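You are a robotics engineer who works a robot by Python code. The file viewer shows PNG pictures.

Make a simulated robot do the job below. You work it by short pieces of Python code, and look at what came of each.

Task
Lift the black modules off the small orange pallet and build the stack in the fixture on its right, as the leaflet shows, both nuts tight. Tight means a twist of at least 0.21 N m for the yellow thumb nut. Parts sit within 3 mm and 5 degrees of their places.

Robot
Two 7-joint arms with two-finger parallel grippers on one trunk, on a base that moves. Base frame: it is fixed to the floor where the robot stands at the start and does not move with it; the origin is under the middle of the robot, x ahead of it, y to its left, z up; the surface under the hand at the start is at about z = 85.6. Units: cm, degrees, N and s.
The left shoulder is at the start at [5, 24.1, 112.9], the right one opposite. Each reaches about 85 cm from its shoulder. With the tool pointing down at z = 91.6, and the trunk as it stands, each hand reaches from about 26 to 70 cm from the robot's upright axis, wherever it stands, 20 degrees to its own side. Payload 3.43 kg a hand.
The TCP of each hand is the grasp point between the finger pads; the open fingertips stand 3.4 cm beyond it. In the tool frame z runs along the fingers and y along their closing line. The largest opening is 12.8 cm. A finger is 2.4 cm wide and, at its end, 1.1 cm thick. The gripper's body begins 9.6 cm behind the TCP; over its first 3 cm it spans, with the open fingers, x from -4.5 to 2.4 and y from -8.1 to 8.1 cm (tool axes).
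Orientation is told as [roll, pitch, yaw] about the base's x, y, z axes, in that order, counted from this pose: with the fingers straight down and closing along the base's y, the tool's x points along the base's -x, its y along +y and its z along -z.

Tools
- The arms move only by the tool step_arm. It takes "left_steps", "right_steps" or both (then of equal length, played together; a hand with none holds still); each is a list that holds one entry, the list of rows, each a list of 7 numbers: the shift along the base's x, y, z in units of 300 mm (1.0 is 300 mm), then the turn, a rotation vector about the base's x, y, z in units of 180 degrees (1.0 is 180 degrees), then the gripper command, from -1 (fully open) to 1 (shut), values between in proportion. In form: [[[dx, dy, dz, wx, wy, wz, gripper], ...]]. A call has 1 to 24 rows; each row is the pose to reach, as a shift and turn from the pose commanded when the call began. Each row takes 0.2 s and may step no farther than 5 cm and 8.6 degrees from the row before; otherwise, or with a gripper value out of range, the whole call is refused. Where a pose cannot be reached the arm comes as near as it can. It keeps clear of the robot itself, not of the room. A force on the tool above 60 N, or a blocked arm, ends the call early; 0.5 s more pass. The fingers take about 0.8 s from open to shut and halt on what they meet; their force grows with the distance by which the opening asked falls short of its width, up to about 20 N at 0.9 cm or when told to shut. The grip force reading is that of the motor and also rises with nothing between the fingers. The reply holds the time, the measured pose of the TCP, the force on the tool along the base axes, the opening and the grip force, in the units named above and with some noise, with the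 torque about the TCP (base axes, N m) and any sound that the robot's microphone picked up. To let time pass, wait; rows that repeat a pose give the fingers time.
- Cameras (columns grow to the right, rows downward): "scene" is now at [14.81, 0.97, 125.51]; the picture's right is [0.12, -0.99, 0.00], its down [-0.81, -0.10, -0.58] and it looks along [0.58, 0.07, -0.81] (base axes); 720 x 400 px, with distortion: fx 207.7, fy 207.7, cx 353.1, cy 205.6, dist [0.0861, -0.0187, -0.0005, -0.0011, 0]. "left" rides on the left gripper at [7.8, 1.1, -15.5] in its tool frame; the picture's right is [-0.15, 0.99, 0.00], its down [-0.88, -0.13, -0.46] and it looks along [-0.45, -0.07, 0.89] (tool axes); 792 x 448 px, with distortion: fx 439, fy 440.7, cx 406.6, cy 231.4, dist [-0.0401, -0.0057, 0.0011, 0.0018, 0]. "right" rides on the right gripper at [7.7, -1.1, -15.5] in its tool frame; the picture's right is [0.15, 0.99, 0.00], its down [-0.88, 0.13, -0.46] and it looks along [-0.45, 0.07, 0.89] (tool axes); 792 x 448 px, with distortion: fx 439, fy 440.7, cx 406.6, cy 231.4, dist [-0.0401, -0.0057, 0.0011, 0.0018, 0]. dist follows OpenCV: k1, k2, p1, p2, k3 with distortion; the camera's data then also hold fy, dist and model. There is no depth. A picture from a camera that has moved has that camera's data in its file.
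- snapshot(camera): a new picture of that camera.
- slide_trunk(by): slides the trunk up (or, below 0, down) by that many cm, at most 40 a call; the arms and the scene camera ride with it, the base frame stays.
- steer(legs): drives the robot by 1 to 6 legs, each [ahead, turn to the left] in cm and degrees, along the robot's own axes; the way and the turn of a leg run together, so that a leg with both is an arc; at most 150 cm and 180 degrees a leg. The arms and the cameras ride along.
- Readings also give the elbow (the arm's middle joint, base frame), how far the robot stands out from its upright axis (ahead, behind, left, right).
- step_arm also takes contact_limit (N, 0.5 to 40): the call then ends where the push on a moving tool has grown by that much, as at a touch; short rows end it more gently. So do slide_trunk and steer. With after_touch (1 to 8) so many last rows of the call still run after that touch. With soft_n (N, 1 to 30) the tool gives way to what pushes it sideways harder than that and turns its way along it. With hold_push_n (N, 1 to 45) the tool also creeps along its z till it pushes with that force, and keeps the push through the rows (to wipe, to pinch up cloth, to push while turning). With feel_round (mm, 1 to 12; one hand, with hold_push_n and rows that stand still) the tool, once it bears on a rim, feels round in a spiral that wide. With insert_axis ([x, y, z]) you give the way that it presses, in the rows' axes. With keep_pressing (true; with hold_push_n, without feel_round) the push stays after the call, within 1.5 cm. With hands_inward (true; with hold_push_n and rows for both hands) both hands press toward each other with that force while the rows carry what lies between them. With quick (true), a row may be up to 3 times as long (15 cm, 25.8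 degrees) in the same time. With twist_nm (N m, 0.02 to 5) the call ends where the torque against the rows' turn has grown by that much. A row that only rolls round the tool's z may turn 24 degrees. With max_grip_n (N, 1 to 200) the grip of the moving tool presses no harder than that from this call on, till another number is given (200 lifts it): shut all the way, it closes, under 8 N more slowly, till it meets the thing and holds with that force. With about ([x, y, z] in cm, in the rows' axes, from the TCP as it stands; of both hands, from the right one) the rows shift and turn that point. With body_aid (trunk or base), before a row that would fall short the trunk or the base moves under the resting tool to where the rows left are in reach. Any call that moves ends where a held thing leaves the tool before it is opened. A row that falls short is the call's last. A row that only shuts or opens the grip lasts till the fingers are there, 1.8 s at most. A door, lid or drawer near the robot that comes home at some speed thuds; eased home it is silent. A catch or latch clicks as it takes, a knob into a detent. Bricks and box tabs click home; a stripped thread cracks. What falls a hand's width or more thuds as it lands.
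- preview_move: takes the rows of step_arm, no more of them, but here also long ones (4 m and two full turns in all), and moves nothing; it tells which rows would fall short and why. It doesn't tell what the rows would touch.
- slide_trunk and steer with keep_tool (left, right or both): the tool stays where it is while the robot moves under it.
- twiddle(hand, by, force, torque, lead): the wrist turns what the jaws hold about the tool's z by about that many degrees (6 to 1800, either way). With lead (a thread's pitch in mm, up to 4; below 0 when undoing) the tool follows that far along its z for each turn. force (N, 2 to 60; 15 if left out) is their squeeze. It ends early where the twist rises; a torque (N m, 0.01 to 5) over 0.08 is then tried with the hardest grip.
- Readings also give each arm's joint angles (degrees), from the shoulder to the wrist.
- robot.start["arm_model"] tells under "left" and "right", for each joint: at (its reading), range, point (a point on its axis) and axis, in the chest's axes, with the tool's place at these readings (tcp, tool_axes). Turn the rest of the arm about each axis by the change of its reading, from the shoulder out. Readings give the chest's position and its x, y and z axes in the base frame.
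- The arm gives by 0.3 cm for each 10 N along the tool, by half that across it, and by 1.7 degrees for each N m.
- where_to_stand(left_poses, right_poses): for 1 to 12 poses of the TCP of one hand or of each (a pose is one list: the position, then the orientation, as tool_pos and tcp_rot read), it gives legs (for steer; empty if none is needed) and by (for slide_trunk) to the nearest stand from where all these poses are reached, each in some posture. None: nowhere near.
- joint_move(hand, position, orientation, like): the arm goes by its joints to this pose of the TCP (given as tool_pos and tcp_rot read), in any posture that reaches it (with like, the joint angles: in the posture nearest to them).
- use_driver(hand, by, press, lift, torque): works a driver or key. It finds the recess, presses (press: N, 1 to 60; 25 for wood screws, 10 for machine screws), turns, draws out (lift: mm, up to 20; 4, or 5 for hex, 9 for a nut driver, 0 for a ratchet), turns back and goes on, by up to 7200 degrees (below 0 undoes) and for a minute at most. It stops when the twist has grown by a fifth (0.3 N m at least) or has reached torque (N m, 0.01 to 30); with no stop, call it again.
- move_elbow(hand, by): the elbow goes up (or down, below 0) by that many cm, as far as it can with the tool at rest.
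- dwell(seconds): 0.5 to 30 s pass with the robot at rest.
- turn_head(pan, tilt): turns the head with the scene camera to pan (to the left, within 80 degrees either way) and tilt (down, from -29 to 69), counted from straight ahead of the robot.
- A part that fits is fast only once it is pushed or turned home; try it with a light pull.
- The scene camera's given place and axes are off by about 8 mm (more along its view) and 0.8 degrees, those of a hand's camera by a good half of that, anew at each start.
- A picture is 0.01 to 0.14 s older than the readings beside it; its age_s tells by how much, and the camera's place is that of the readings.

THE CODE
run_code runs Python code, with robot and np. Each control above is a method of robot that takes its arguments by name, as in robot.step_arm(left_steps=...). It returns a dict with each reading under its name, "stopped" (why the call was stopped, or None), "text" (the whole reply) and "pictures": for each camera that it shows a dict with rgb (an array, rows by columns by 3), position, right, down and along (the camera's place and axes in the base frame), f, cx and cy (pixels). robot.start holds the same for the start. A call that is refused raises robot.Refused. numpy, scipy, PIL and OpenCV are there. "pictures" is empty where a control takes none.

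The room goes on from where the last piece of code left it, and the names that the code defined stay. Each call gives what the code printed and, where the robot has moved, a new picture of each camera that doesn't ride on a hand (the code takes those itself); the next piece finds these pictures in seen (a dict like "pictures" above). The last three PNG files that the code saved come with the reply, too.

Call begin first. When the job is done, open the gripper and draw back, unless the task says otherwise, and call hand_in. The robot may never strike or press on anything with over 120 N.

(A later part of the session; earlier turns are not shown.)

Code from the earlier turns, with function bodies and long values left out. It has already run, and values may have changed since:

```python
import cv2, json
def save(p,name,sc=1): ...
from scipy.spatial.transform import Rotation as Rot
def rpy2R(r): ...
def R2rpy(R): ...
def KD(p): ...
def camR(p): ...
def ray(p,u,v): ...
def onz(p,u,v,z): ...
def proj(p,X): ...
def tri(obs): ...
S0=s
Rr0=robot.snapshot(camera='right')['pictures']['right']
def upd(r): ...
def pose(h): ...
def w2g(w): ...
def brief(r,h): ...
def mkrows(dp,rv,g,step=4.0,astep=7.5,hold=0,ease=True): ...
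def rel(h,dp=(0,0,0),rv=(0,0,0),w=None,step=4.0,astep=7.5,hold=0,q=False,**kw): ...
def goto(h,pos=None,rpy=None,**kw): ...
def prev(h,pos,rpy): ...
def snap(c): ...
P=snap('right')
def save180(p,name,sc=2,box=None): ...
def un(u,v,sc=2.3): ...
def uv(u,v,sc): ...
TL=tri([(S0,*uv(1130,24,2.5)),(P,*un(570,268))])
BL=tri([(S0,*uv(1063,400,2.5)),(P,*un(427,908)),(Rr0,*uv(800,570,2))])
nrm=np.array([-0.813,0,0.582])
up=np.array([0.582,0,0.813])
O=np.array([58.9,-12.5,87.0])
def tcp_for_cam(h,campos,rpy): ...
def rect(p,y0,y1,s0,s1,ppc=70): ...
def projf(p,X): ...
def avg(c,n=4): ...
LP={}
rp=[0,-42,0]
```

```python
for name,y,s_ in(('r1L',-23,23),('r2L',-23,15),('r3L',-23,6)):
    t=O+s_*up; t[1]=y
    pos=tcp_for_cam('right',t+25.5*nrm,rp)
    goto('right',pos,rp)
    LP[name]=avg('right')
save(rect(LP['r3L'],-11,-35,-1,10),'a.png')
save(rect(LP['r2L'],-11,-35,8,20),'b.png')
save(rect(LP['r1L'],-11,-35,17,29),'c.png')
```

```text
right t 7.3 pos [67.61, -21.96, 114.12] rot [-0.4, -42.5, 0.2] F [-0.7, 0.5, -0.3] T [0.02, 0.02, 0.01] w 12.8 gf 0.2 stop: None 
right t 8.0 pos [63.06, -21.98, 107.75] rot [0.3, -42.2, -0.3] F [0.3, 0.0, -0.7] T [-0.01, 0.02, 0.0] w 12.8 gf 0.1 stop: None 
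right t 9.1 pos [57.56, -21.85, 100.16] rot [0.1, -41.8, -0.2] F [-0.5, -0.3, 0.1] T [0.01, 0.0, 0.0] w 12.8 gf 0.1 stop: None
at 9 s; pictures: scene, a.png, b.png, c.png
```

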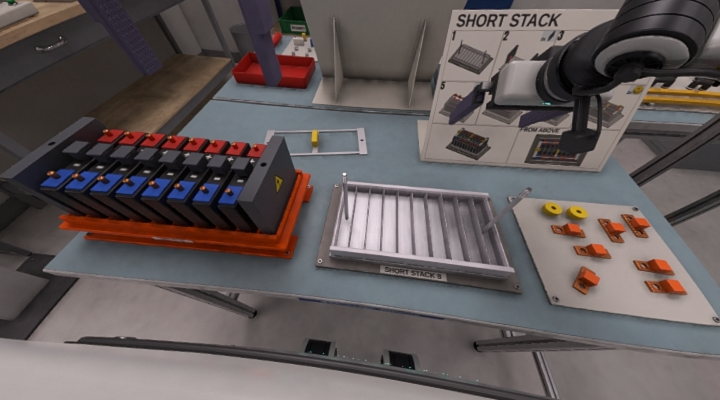

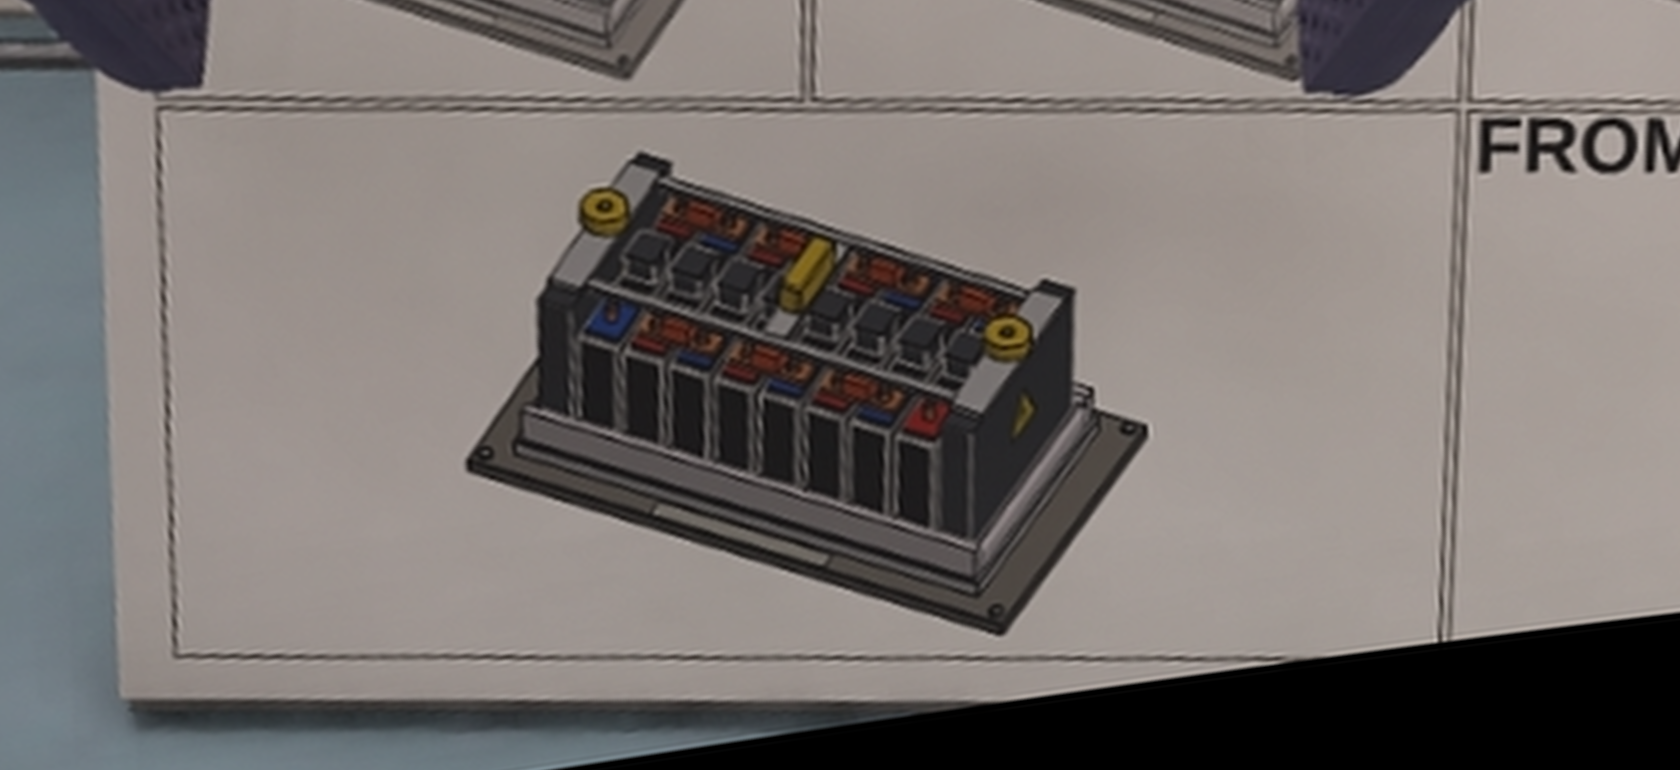

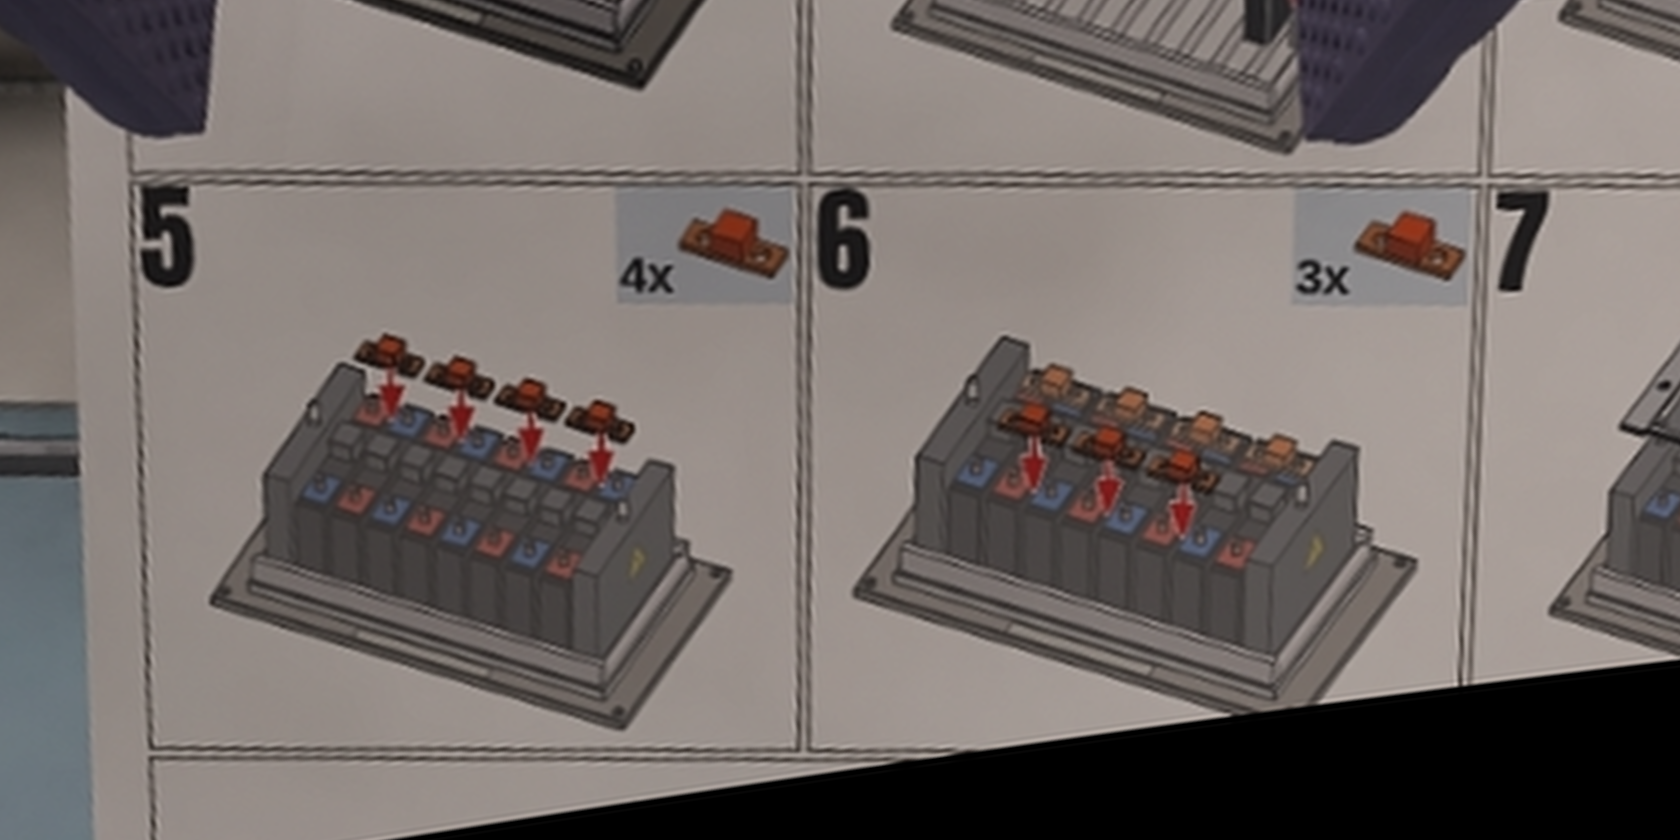

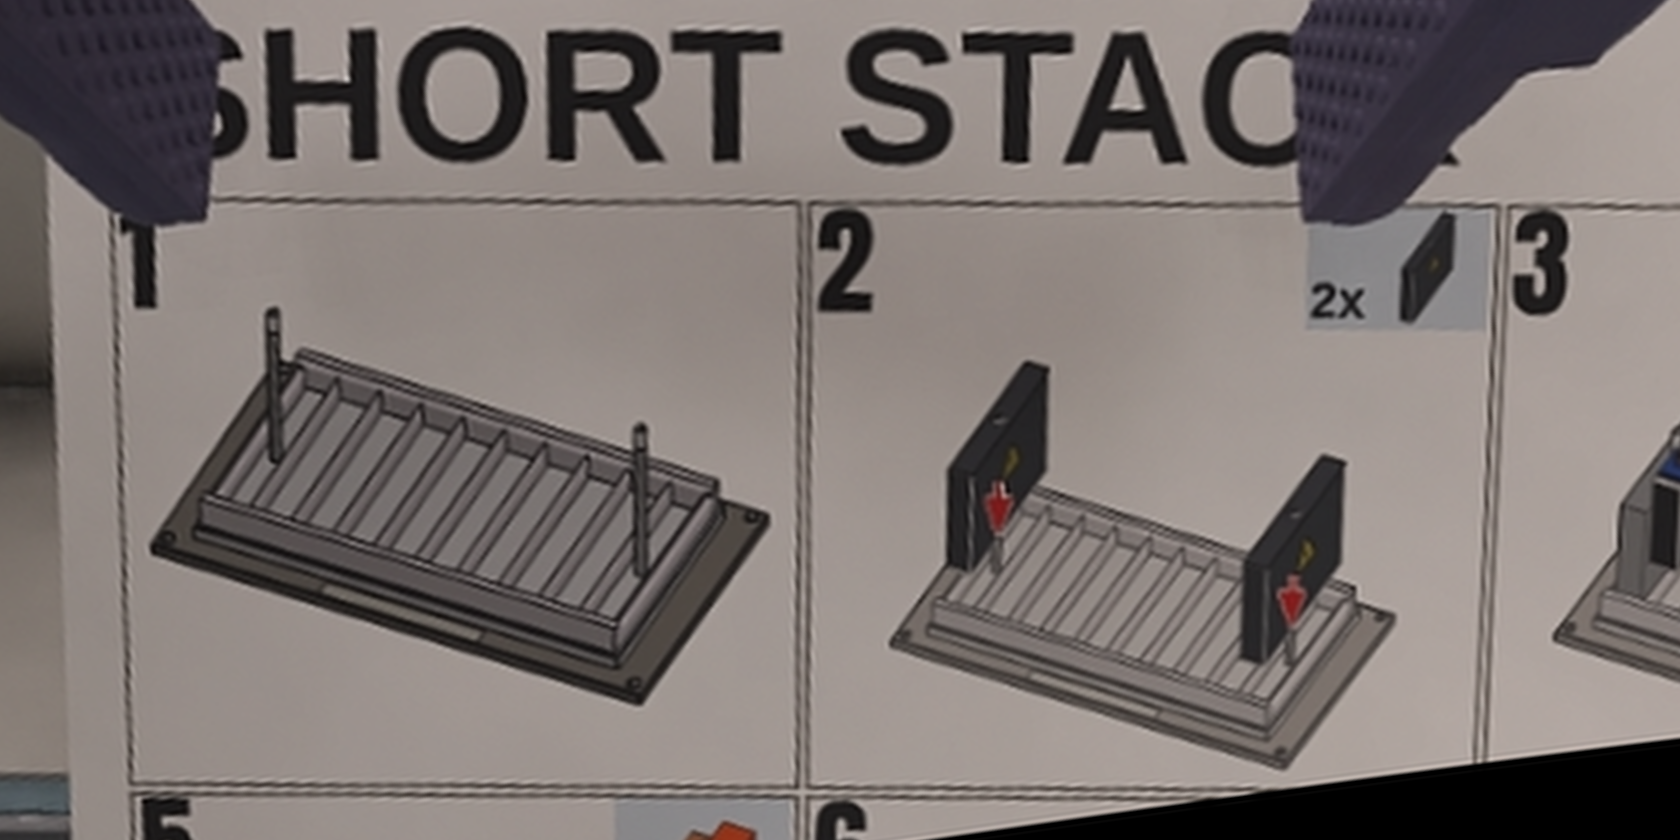

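```python
goto('right',[50,-22,112],rp)
r=goto('right',[42,-18,114],[0,0,0])
print([ (k,v) for k,v in r.items() if 'allow' in k or 'joint' in k])
def shot(h,n=2):
    r=upd(robot.dwell(seconds=0.5))
    ps=[];pp=[];rr=[]
    for i in range(n):
        r=robot.snapshot(camera=h); ps.append(r['pictures'][h])
        if h+'_tool_pos' in r: upd(r)
        a,b=pose(h); pp.append(a); rr.append(b)
    p=dict(ps[-1]); p['rgb']=np.mean([q['rgb'] for q in ps],0).round().astype(np.uint8)
    p['tp']=np.mean(pp,0); p['tR']=Rot.from_matrix(np.array(rr)).mean().as_matrix(); p['hand']=h
    p['pos0']=np.mean([q['position'] for q in ps],0); p['R0']=Rot.from_matrix(np.array([camR(q) for q in ps])).mean().as_matrix()
    return p
r=robot.snapshot(camera='right'); print(r.keys()); print(r['text'])
for i in range(4):
    r=robot.dwell(seconds=0.5); print(r['right_tool_pos'],r['right_tcp_rot'],r['right_wrist_force'], robot.snapshot(camera='right')['pictures']['right']['position'],robot.snapshot(camera='right')['pictures']['right']['along']*100)
print(r['text'])
for yaw in(-90,90): prev('right',[40,-15,112],[0,0,yaw])
for yaw in(-90,90): prev('left',[40,20,112],[0,0,yaw])
```

```text
right t 10.3 pos [50.05, -22.06, 112.13] rot [0.0, -41.6, 0.0] F [1.3, -0.3, 0.8] T [0.02, 0.06, 0.01] w 12.8 gf 0.0 stop: None 
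right t 12.1 pos [42.14, -17.85, 114.05] rot [-0.1, -0.3, 0.3] F [-0.6, 0.1, -0.2] T [0.02, 0.0, 0.01] w 12.8 gf 0.1 stop: None 
[('left_joint angles', [124.1, 41.6, -83.3, 95.3, 120.6, -115.1, 62.4]), ('right_joint angles', [126.8, 37.3, -94.2, 92.7, -59.5, 106.3, -121.4]), ("right joints allow a turn about the tool's z of", [320.0, -50.0])]
dict_keys(['stopped', 'text', 'taken', 'pictures'])
taken
[42.16, -17.87, 114.03] [-0.1, -0.3, 0.3] [0.6, -0.1, 0.0] [ 34.34 -18.79 129.48] [ 45.34   6.97 -88.86]
[42.16, -17.87, 114.03] [-0.1, -0.3, 0.3] [0.3, -0.4, 0.4] [ 34.33 -18.79 129.48] [ 45.36   6.97 -88.85]
[42.16, -17.87, 114.03] [0.0, -0.3, 0.2] [1.1, 0.0, 0.5] [ 34.34 -18.8  129.48] [ 45.37   6.97 -88.84]
[42.16, -17.87, 114.03] [0.0, -0.3, 0.2] [-1.0, 0.7, -0.4] [ 34.34 -18.79 129.48] [ 45.36   6.97 -88.84]
time_s: 14.2
left_tool_pos: [39.17, 20.37, 116.91]
left_tcp_rot: [-0.1, -0.1, 0.2]
left_wrist_force: [0.1, -0.6, -0.1]
left_mean force: [0.15, -0.34, -0.09]
left_ft_torque: [0.02, -0.03, -0.03]
left_grip_width: 12.81
left_grip_force: 0.0
left_joint angles: [124.1, 41.6, -83.3, 95.3, 120.6, -115.1, 62.4]
left_elbow: [25.29, 43.22, 126.73]
right_tool_pos: [42.16, -17.87, 114.03]
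right_tcp_rot: [0.0, -0.3, 0.2]
right_wrist_force: [-1.0, 0.7, -0.4]
right_mean force: [-0.27, -0.24, 0.31]
right_ft_torque: [-0.01, 0.01, 0.02]
right_grip_width: 12.8
right_grip_force: 0.0
right_joint angles: [126.8, 37.4, -94.2, 92.8, -59.5, 106.2, -121.4]
right_elbow: [25.59, -41.36, 128.43]
trunk travel left (down, up): [-30.0, 10.1]
robot x, y, heading: [0.29, 0.0, -0.5]
stands out: [46.7, 28.0, 49.7, 47.7]
chest position: [0.08, 0.02, 112.94]
chest axes: [[1.0, 0.0, 0.0], [0.0, 1.0, 0.0], [0.0, 0.0, 1.0]]
head pan, tilt: [7.1, 54.5]
every row is in reach
right hand would fall short: row 1 (row 1: joint 6, 7 at its end (1 is at the shoulder); short by 1.1 cm and 27.0 degrees; another posture of the arm reaches the last pose; with body_aid the robot looks for a place from which the rows are in reach)
every row is in reach
every row is in reach
at 14 s; pictures: scene
```

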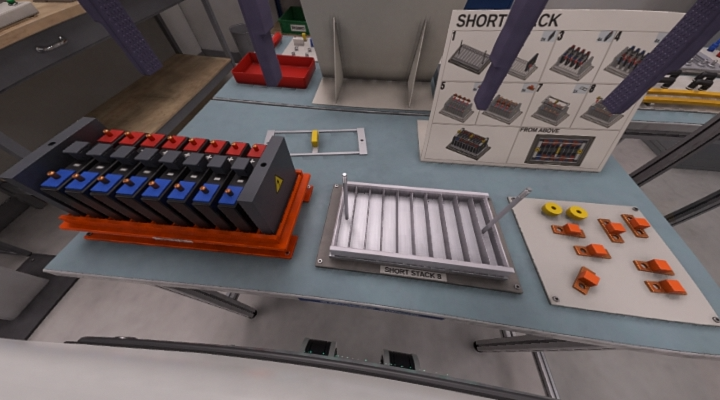

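```python
r=upd(robot.slide_trunk(by=8)); brief(r,'right'); brief(r,'left')
CR=[]
def lookpose(h,target,dist,rpy):
    # put target about 8 deg above the optical axis, at dist from the camera
    R=rpy2R(rpy); d=R@np.array([-0.30,0,0.954])
    return tcp_for_cam(h,np.array(target)-dist*d,rpy)
T=[39,-20,87]
views=[(T,42,[0,0,0]),(T,42,[0,15,0]),(T,44,[0,-12,25]),([39,-28,87],42,[18,10,0]),([39,-28,87],42,[-15,10,0]),(T,42,[0,0,-45]),(T,42,[0,0,-90]),(T,42,[-15,0,-90]),(T,42,[0,0,-135]),([39,-12,87],42,[0,0,-170]),([39,-12,87],42,[0,0,-90]),([39,-35,87],39,[0,0,-90]),([39,-35,87],36,[0,0,-30]),([39,-10,87],39,[0,10,0])]
for t,d,rp_ in views:
    print(lookpose('right',t,d,rp_),rp_)
```

```text
right t 15.7 pos [42.14, -17.99, 121.94] rot [0.0, -0.3, 0.2] F [0.5, -0.9, 0.8] T [0.03, 0.02, 0.0] w 12.8 gf 0.1 stop: None 
left t 15.7 pos [39.15, 20.35, 124.76] rot [0.0, -0.1, 0.2] F [-0.2, -0.9, -0.6] T [0.01, 0.03, -0.01] w 12.81 gf 0.0 stop: None 
[ 34.1  -18.9  111.57] [0, 0, 0]
[ 40.63 -18.9  112.  ] [0, 15, 0]
[ 28.67 -23.6  111.75] [0, -12, 25]
[ 38.29 -34.55 111.2 ] [18, 10, 0]
[ 38.25 -20.58 110.94] [-15, 10, 0]
[ 36.31 -15.76 111.57] [0, 0, -45]
[ 40.1  -15.1  111.57] [0, 0, -90]
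[ 46.42 -15.1  110.45] [-15, 0, -90]
[ 43.24 -17.31 111.57] [0, 0, -135]
[ 44.02 -12.23 111.57] [0, 0, -170]
[ 40.1   -7.1  111.57] [0, 0, -90]
[ 40.1  -31.   108.71] [0, 0, -90]
[ 36.87 -32.5  105.84] [0, 0, -30]
[ 38.83  -8.9  109.07] [0, 10, 0]
at 16 s; pictures: scene
```

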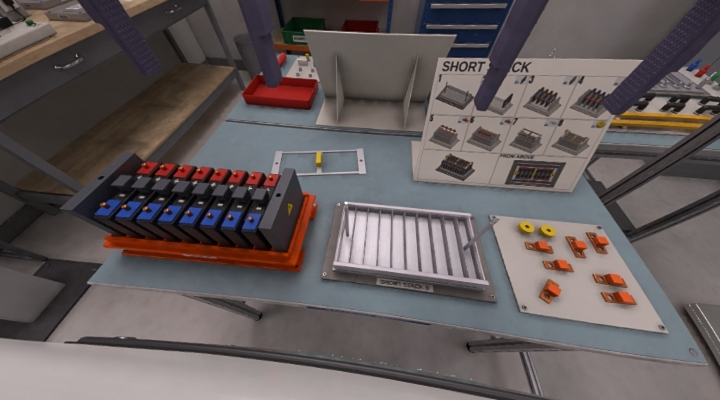

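```python
goto('left',[39,34,120],[0,0,0])
def runviews(h,views,out,zmin=109.5):
    for t,d,rp_ in views:
        pos=lookpose(h,t,d,rp_); pos[2]=max(pos[2],zmin); pos[0]=max(pos[0],31)
        r=goto(h,pos,rp_,q=True)
        p,R=pose(h); print(pos,p,R2rpy(R))
        if r['stopped']: break
        out.append(shot(h))
runviews('right',views,CR)
def sheet(ps,name,cols=3,sc=0.8):
    ims=[cv2.resize(p['rgb'] if isinstance(p,dict) else p,None,fx=sc,fy=sc,interpolation=cv2.INTER_AREA if sc<1 else cv2.INTER_CUBIC) for p in ps]
    while len(ims)%cols: ims.append(ims[0]*0)
    save(np.vstack([np.hstack(ims[i:i+cols]) for i in range(0,len(ims),cols)]),name)
sheet(CR,'a.png',3,0.7)
```

```text
left t 16.9 pos [39.03, 34.08, 119.99] rot [-0.2, -0.1, 0.1] F [-0.1, 0.1, 0.3] T [0.02, -0.02, -0.01] w 12.81 gf 0.0 stop: None 
[ 34.1  -18.9  111.57] [ 34.14 -18.94 111.65] [-0.1  0.  -0.1]
[ 40.63 -18.9  112.  ] [ 40.64 -18.85 111.91] [ 0.  15.   0.2]
[ 31.   -23.6  111.75] [ 31.06 -23.66 111.81] [  0.  -12.   25.1]
[ 38.29 -34.55 111.2 ] [ 38.2  -34.63 111.25] [18.2 10.1  0. ]
[ 38.25 -20.58 110.94] [ 38.28 -20.43 110.85] [-15.3  10.3  -0.2]
[ 36.31 -15.76 111.57] [ 36.24 -15.8  111.67] [ -0.2  -0.2 -44.9]
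[ 40.1  -15.1  111.57] [ 40.26 -14.88 111.39] [  0.1  -0.2 -90.4]
[ 46.42 -15.1  110.45] [ 46.33 -15.31 110.52] [-15.6   0.2 -89.7]
[ 43.24 -17.31 111.57] [ 43.24 -17.29 111.53] [   0.3    0.1 -135.4]
[ 44.02 -12.23 111.57] [ 44.15 -12.36 111.53] [   0.    -0.3 -170. ]
[ 40.1   -7.1  111.57] [ 39.98  -7.07 111.66] [ -0.2  -0.2 -89.7]
[ 40.1 -31.  109.5] [ 40.18 -30.91 109.33] [ -0.2   0.2 -89.9]
[ 36.87 -32.5  109.5 ] [ 36.93 -32.6  109.55] [  0.2   0.1 -29.9]
[ 38.83  -8.9  109.5 ] [ 38.81  -8.83 109.51] [ 0.1 10.   0.3]
at 46 s; pictures: scene, a.png
```

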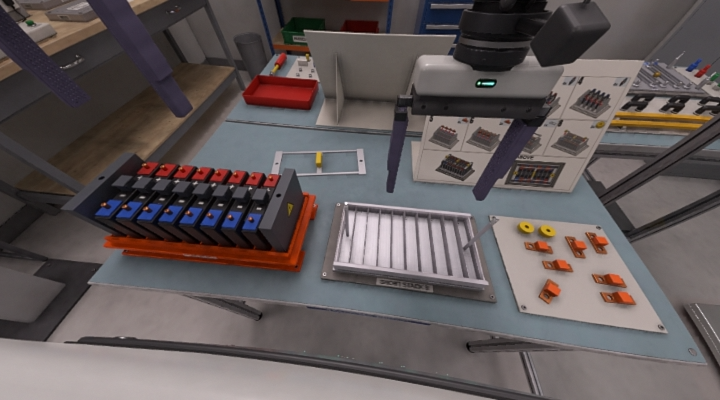

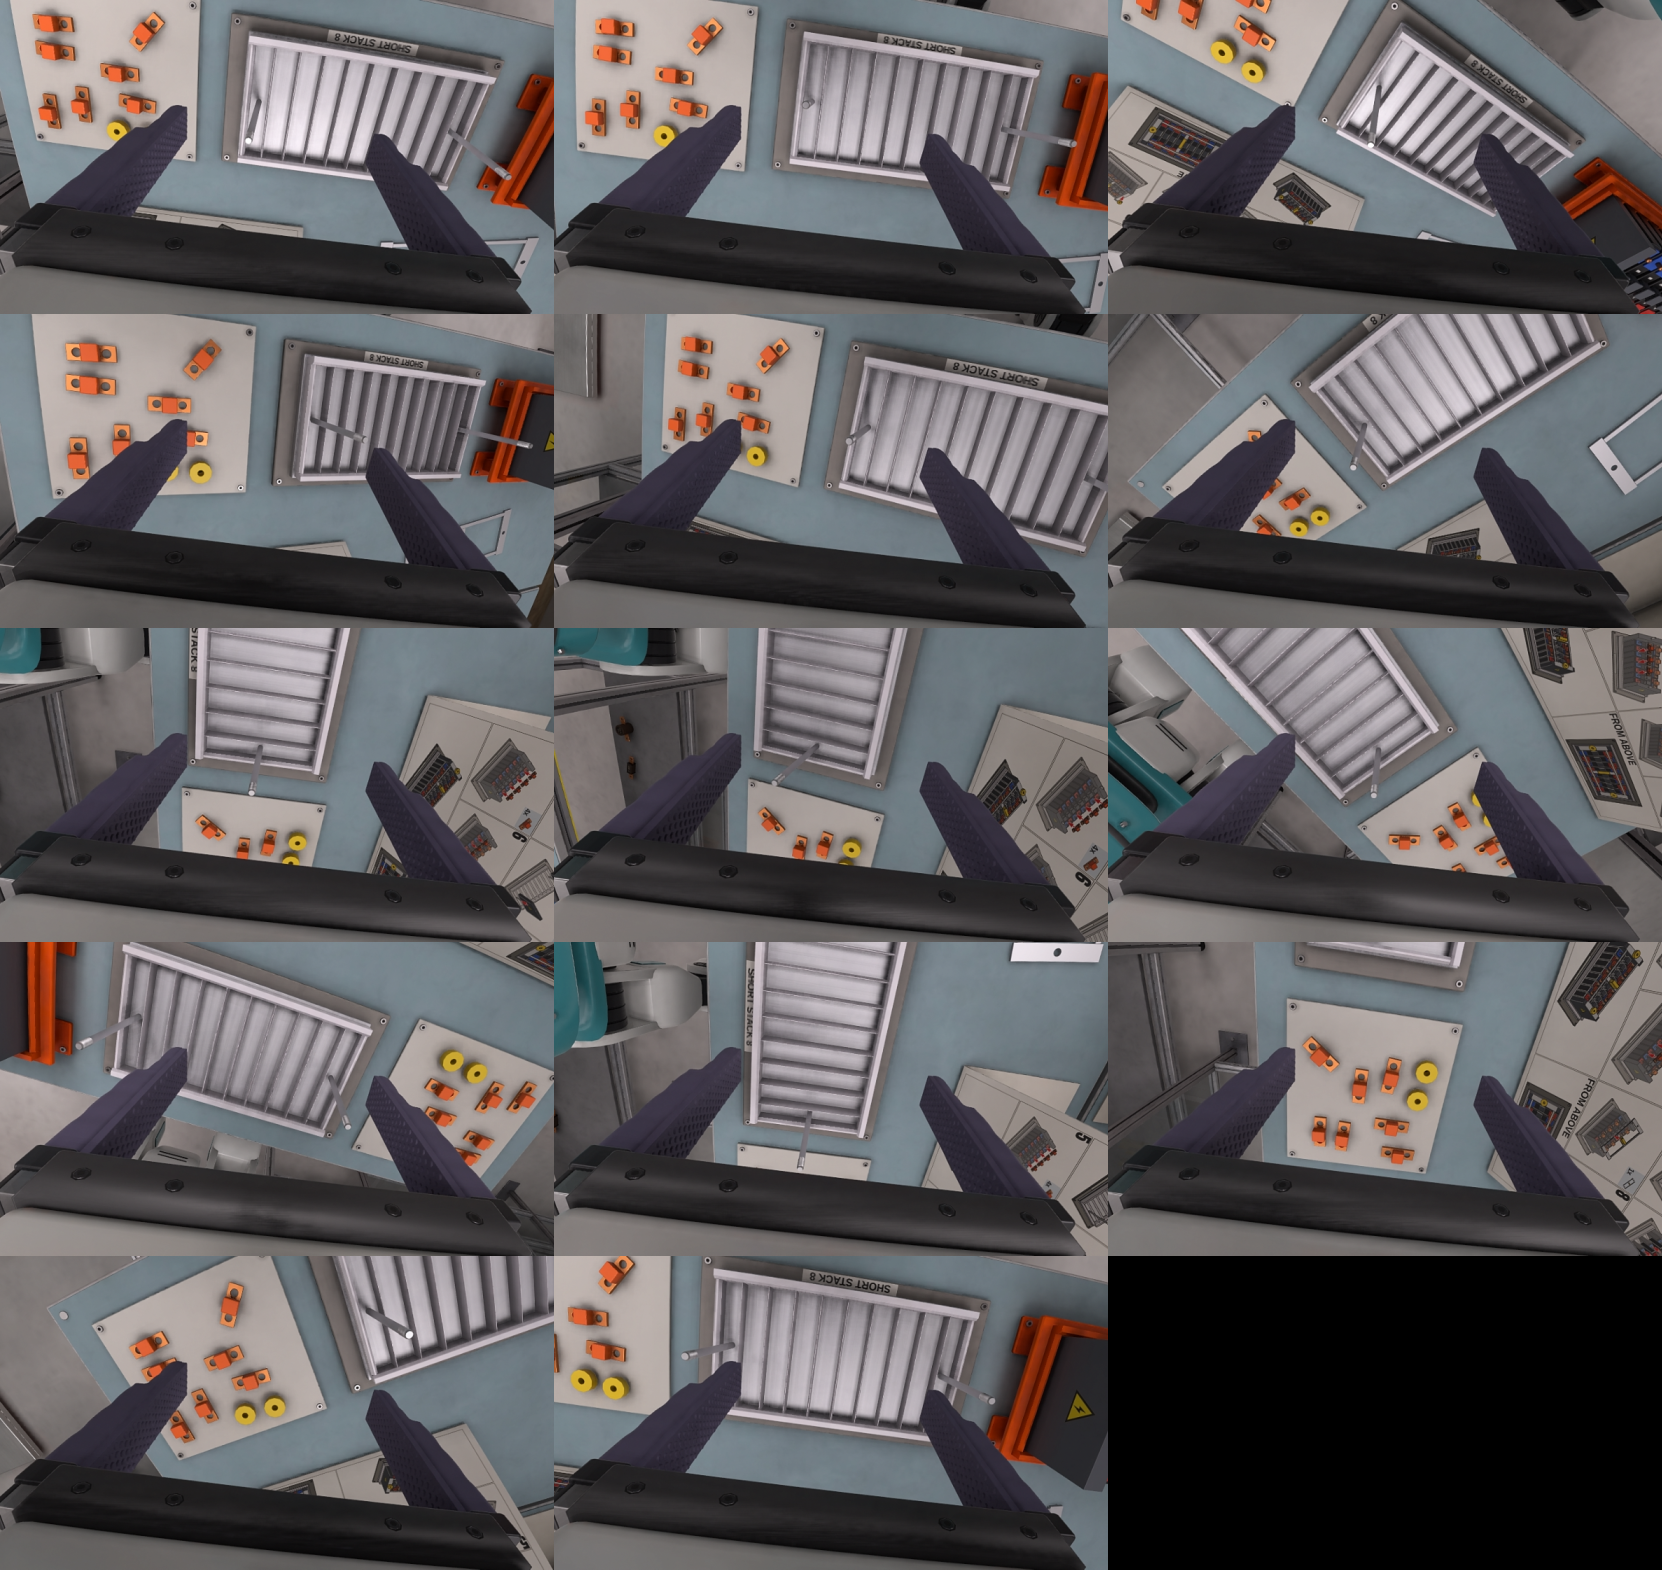

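```python
goto('right',[38,-42,116],[0,0,0])
r=goto('left',[39,20,114],[0,0,0]); print([ (k,v) for k,v in r.items() if 'allow' in k or 'joint' in k])
CL=[]
T=[39,8,87]
viewsL=[(T,43,[0,0,0]),(T,43,[0,15,0]),([42,8,87],45,[0,-10,-25]),(T,43,[18,10,0]),(T,43,[-15,10,0]),([39,-5,87],42,[0,5,0]),(T,43,[0,0,45]),([39,0,87],43,[0,0,90]),([39,0,87],43,[15,0,90]),([39,22,87],45,[0,0,90]),([39,40,87],45,[0,0,90]),([39,40,87],46,[0,10,20]),([39,26,87],46,[0,10,0]),([39,30,87],46,[0,0,-45]),([39,40,87],45,[0,0,-90]),([39,25,87],45,[0,0,-90]),([39,8,87],43,[0,0,-90]),([55,18,87],43,[0,0,0])]
runviews('left',viewsL,CL,111)
sheet(CL,'a.png',3,0.7)
```

```text
right t 48.8 pos [37.93, -41.95, 116.11] rot [0.1, -0.1, -0.3] F [0.7, 0.9, -0.8] T [0.01, 0.0, 0.01] w 12.8 gf 0.1 stop: None 
left t 50.1 pos [38.74, 20.16, 114.09] rot [0.1, -0.1, -0.3] F [0.4, -0.4, 0.9] T [0.0, -0.02, -0.01] w 12.81 gf 0.0 stop: None 
[('left_joint angles', [127.1, 47.1, -103.2, 110.8, 118.3, -95.1, 61.6]), ('right_joint angles', [135.3, 74.0, -108.7, 101.1, -73.0, 112.0, -151.4]), ("left joints allow a turn about the tool's z of", [240.0, -130.0])]
[ 33.9    6.9  112.52] [ 34.11   6.69 112.51] [0.  0.3 0.3]
[ 40.68   6.9  112.97] [ 40.52   6.9  113.03] [-0.2 15.3 -0.3]
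[ 32.13  11.39 113.02] [ 32.13  11.37 112.85] [  0.2 -10.2 -25.1]
[ 38.13  -0.93 111.45] [ 38.24  -0.9  111.54] [18.  10.2  0. ]
[ 38.31  13.54 112.44] [ 38.    13.67 112.52] [-15.4   9.6  -0.3]
[ 36.36  -6.1  111.89] [ 36.8   -6.2  111.94] [0.3 5.2 0.1]
[ 36.17   3.62 112.52] [ 35.87   3.67 112.24] [-0.3  0.1 45.6]
[ 40.1   -5.1  112.52] [ 40.15  -5.17 112.54] [ 0.4  0.  90.2]
[ 46.67  -5.1  111.37] [ 46.69  -5.04 111.41] [15.2  0.1 90. ]
[ 40.1   16.3  114.43] [ 40.05  16.05 114.61] [-0.2  0.  90.1]
[ 40.1   34.3  114.43] [ 40.14  34.55 114.24] [-0.1  0.4 89.6]
[ 38.46  38.63 115.99] [ 38.35  38.65 116.2 ] [-0.  10.1 20.2]
[ 38.02  24.9  115.99] [ 38.16  24.84 115.91] [ 0.   9.9 -0.5]
[ 33.98  33.46 115.38] [ 33.9   33.53 115.39] [  0.4  -0.3 -44.8]
[ 37.9   45.7  114.43] [ 37.88  45.59 114.4 ] [  0.    0.  -90.2]
[ 37.9   30.7  114.43] [ 37.85  30.72 114.42] [  0.    0.3 -90. ]
[ 37.9   13.1  112.52] [ 37.96  13.09 112.48] [  0.    0.1 -90. ]
[ 49.9   16.9  112.52] [ 49.88  16.97 112.7 ] [-0.3  0.4  0.1]
at 87 s; pictures: scene, a.png
```

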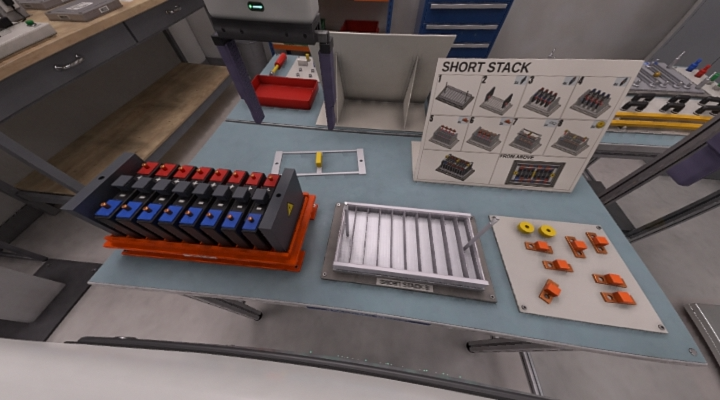

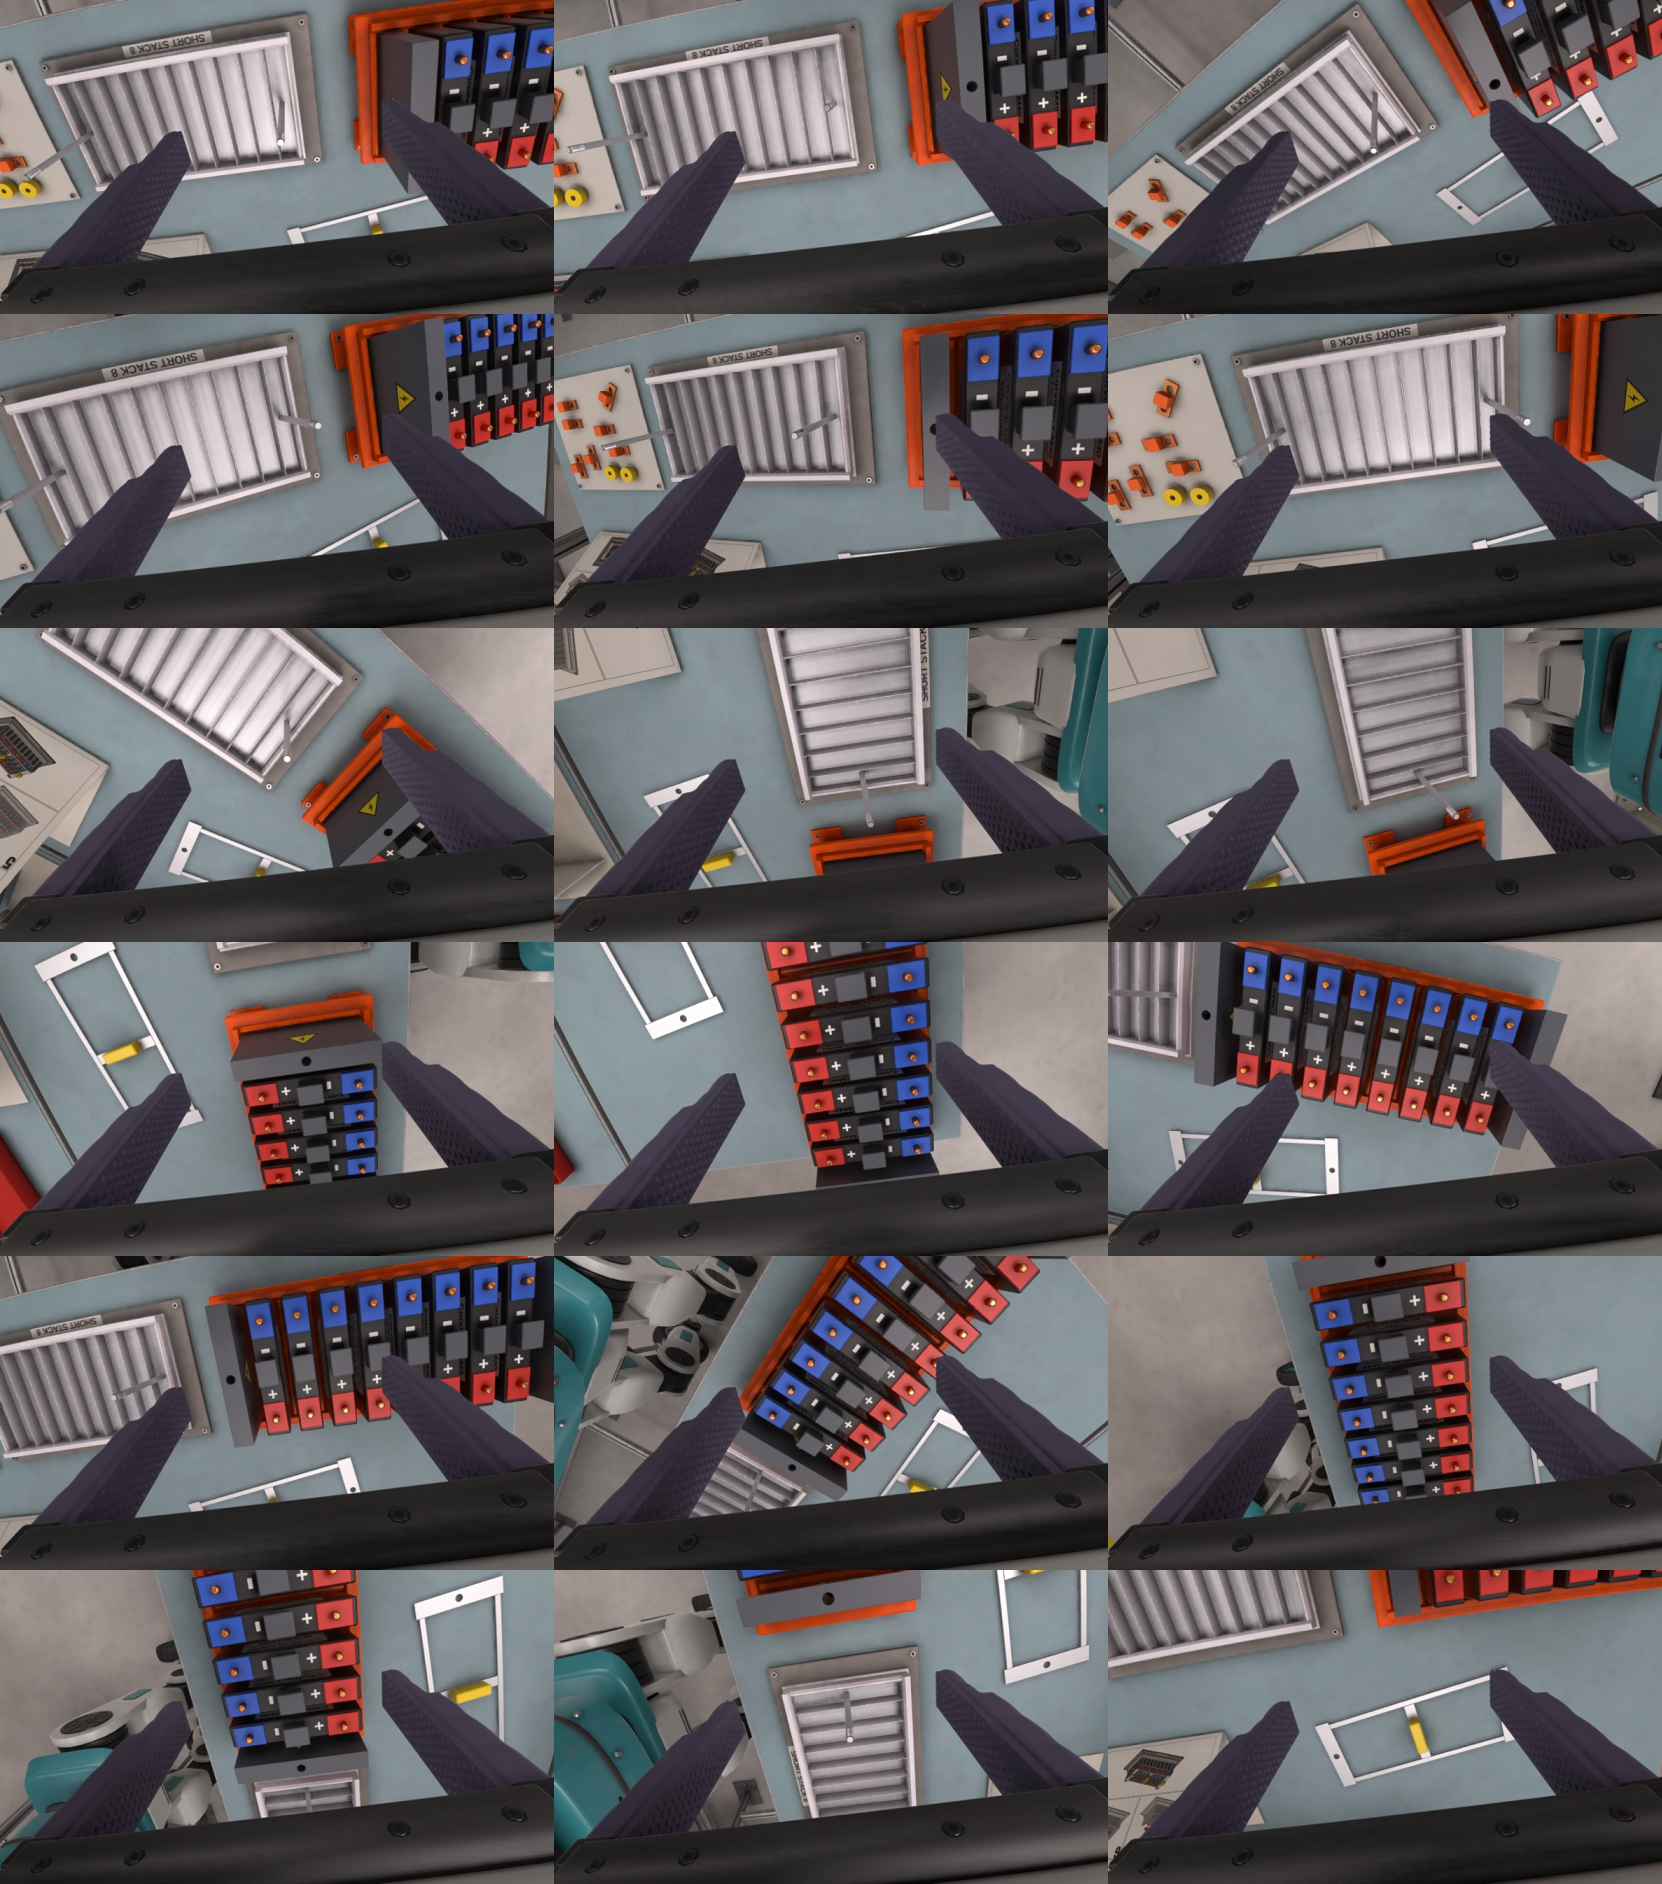

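```python
from scipy.optimize import least_squares
from scipy.sparse import lil_matrix
def fmask(h):
    m=np.full((448,792),255,np.uint8)
    if h=='right': polys=[[(0,285),(60,280),(190,175),(245,143),(275,145),(275,205),(205,300),(580,350),(515,235),(525,185),(560,185),(605,230),(710,360),(792,370),(792,448),(0,448)]]
    else: polys=[[(0,380),(45,370),(180,228),(240,180),(265,180),(282,235),(200,365),(630,315),(538,195),(538,138),(570,135),(630,168),(792,285),(792,448),(0,448)]]
    for p in polys: cv2.fillPoly(m,[np.array(p,np.int32)],0)
    return cv2.erode(m,np.ones((9,9),np.uint8))
sift=cv2.SIFT_create(contrastThreshold=0.02,enable_precise_upscale=True) if 'enable_precise_upscale' in cv2.SIFT_create.__doc__ else cv2.SIFT_create(contrastThreshold=0.02)
print(cv2.__version__,'enable_precise_upscale' in cv2.SIFT_create.__doc__)
ALL=CR+CL
for p in ALL:
    g=cv2.cvtColor(p['rgb'],cv2.COLOR_RGB2GRAY)
    k,d=sift.detectAndCompute(g,fmask(p['hand']))
    p['kp']=np.array([q.pt for q in k]); p['ks']=np.array([q.size for q in k]); p['de']=d
    K,D=KD(p); n=cv2.undistortPointsIter(p['kp'][:,None],K,D,None,None,(3,50,1e-9))[:,0]
    p['n']=np.c_[n,np.ones(len(n))]
print([len(p['kp']) for p in ALL])
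def tri2(o1,d1,o2,d2):
    b=o2-o1; a=(d1*d1).sum(1);c=(d2*d2).sum(1);e=(d1*d2).sum(1);f=d1@b;g=d2@b
    den=a*c-e*e; s=(f*c-g*e)/den; t=(f*e-g*a)/den
    X1=o1+s[:,None]*d1;X2=o2+t[:,None]*d2
    return (X1+X2)/2,np.linalg.norm(X1-X2,axis=1),s,t
M=[]
bf=cv2.BFMatcher()
for i,a in enumerate(ALL):
    for j in range(i+1,len(ALL)):
        b=ALL[j]
        if np.linalg.norm(a['pos0']-b['pos0'])<5: continue
        mm=[m for m,n in bf.knnMatch(a['de'],b['de'],k=2) if m.distance<0.7*n.distance]
        if len(mm)<5: continue
        ia=np.array([m.queryIdx for m in mm]);ib=np.array([m.trainIdx for m in mm])
        X,gap,s1,t1=tri2(a['pos0'],a['n'][ia]@a['R0'].T,b['pos0'],b['n'][ib]@b['R0'].T)
        ok=(gap<1.5)&(X[:,2]>83)&(X[:,2]<110)&(s1>10)&(t1>10)&(a['ks'][ia]<12)&(b['ks'][ib]<12)
        for q in np.where(ok)[0]: M.append((i,ia[q],j,ib[q]))
M=np.array(M);print(len(M))
na=np.array([ALL[i]['n'][k] for i,k,_,_ in M]);nb=np.array([ALL[i]['n'][k] for _,_,i,k in M])
hi=np.array([0 if p['hand']=='right' else 1 for p in ALL])
P0=np.array([p['pos0'] for p in ALL]);RR=np.array([p['R0'] for p in ALL])
def cams(x):
    x=x[:12].reshape(2,6)
    dR=Rot.from_rotvec(x[:,:3],degrees=True).as_matrix()
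    return P0+np.einsum('nij,nj->ni',RR,x[hi,3:]),RR@dR[hi]
def res(x):
    Pp,Rr=cams(x)
    d1=np.einsum('nij,nj->ni',Rr[M[:,0]],na);d2=np.einsum('nij,nj->ni',Rr[M[:,2]],nb)
    b=Pp[M[:,2]]-Pp[M[:,0]]
    l1=np.einsum('nji,nj->ni',Rr[M[:,0]],np.cross(b,d2));l2=np.einsum('nji,nj->ni',Rr[M[:,2]],np.cross(b,d1))
    e=(np.cross(b,d2)*d1).sum(1)
    return np.r_[440*e/np.sqrt((l1[:,:2]**2).sum(1)+(l2[:,:2]**2).sum(1)),x*0.3]
x=np.zeros(12)
print(np.median(abs(res(x))))
for fs in(2,0.7,0.3):
    sol=least_squares(res,x,loss='cauchy',f_scale=fs);x=sol.x;print(x,np.median(abs(res(x))))
print(np.sqrt(np.diag(np.linalg.inv(sol.jac.T@sol.jac)))*0.3)
XE=x.copy()
```

```text
4.12.0 True
[488, 408, 704, 431, 473, 413, 498, 525, 646, 415, 375, 666, 378, 404, 740, 611, 761, 736, 714, 515, 564, 434, 386, 457, 673, 784, 870, 1104, 645, 713, 384, 337]
3672
2.459425168065488
[-0.09  0.09 -0.12  0.37  0.13 -1.09  0.11  0.14  0.16  0.1   0.31  0.46] 0.7173316364000415
[-0.1   0.03 -0.12  0.43  0.14 -1.15  0.15  0.16  0.13  0.07  0.34  0.44] 0.6918165842670203
[-0.14  0.02 -0.11  0.44  0.13 -1.18  0.14  0.2   0.14  0.03  0.34  0.42] 0.6953999756529696
[0.03 0.02 0.01 0.02 0.02 0.02 0.02 0.02 0.01 0.02 0.02 0.02]
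at 87 s; pictures: none, as the robot has not moved
```

```python
e=res(XE)[:len(M)]
from collections import defaultdict
dd=defaultdict(list)
for m,v in zip(M,e): dd[(m[0],m[2])].append(v)
for k,v in dd.items():
    if len(v)>=22: print(tuple(int(a) for a in k),len(v),np.round(np.median(v),2),np.round(np.median(abs(v-np.median(v))),2),end=' | ')
def fix(p,x=None):
    x=XE if x is None else x
    c=x[:12].reshape(2,6)[0 if p['hand']=='right' else 1]
    R=p['R0']@Rot.from_rotvec(c[:3],degrees=True).as_matrix()
    q=dict(p); q['position']=p['pos0']+p['R0']@c[3:]; q['right'],q['down'],q['along']=R.T
    return q
def ortho(p,cx,cy,z,hx,hy,ppc=20,yaw=0):
    # picture up = +x, picture right = -y
    xs=hx-(np.arange(int(round(2*hx*ppc)))+.5)/ppc; ys=hy-(np.arange(int(round(2*hy*ppc)))+.5)/ppc
    Y,X=np.meshgrid(ys,xs); c,s_=np.cos(np.radians(yaw)),np.sin(np.radians(yaw))
    W=np.stack([cx+c*X-s_*Y,cy+s_*X+c*Y,np.full_like(X,z)],-1)
    m=projf(p,W.reshape(-1,3)).reshape(*X.shape,2).astype(np.float32)
    im=cv2.remap(p['rgb'],m[...,0],m[...,1],cv2.INTER_CUBIC)
    return im
def visible(p,X,mg=8):
    Xc=(np.array(X)-p['position'])@camR(p)
    if Xc[2]<3 or abs(Xc[0]/Xc[2])>1.1 or abs(Xc[1]/Xc[2])>0.7: return False
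    u,v=projf(p,np.array([X],float))[0]
    return mg<u<792-mg and mg<v<448-mg and fmask(p['hand'])[int(v),int(u)]>0
save(ortho(fix(CR[0]),39,-22,86,14,36,24),'a.png')
save(ortho(fix(CL[1]),39,-2,86,14,36,24),'b.png')
```

```text
(0, 1) 31 -1.38 0.58 | (0, 2) 32 -0.15 0.13 | (0, 4) 39 0.29 0.18 | (0, 14) 27 0.16 0.12 | (0, 19) 37 1.14 0.25 | (1, 3) 22 0.2 0.17 | (1, 11) 28 0.34 0.3 | (1, 13) 27 0.38 0.31 | (1, 15) 31 -1.13 0.1 | (2, 3) 25 -0.3 0.2 | (2, 8) 23 -0.73 0.16 | (2, 12) 22 -0.49 0.27 | (2, 14) 25 0.11 0.11 | (2, 16) 23 0.52 0.12 | (2, 18) 23 1.13 0.2 | (3, 18) 23 0.88 0.11 | (4, 17) 36 0.23 0.13 | (4, 19) 43 -0.31 0.26 | (5, 6) 27 0.67 0.17 | (5, 19) 26 0.65 0.69 | (6, 7) 75 -1.3 0.27 | (6, 8) 27 -0.66 0.14 | (6, 10) 40 -0.74 0.75 | (6, 20) 31 0.36 0.3 | (7, 10) 27 0.72 4.63 | (7, 20) 26 0.03 0.15 | (8, 11) 42 0.38 0.22 | (13, 15) 26 -0.79 0.28 | (13, 17) 64 -0.33 0.27 | (13, 19) 59 -2.62 0.3 | (14, 15) 47 -0.77 0.25 | (14, 16) 52 0.32 0.15 | (14, 17) 37 -0.23 0.48 | (14, 18) 38 0.75 0.21 | (14, 19) 49 -0.11 0.16 | (14, 20) 23 -0.63 0.32 | (14, 26) 30 0.01 0.11 | (15, 17) 41 -1.22 0.29 | (15, 18) 57 1.42 0.23 | (16, 18) 32 -0.82 0.3 | (17, 18) 34 0.86 0.23 | (17, 21) 24 0.24 0.59 | (18, 19) 32 0.55 0.17 | (18, 26) 45 -1.11 0.09 | (20, 23) 22 0.72 0.24 | (20, 31) 25 1.0 0.26 | (21, 22) 26 -0.21 0.14 | (25, 29) 33 0.48 0.19 |
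at 87 s; pictures: a.png, b.png
```

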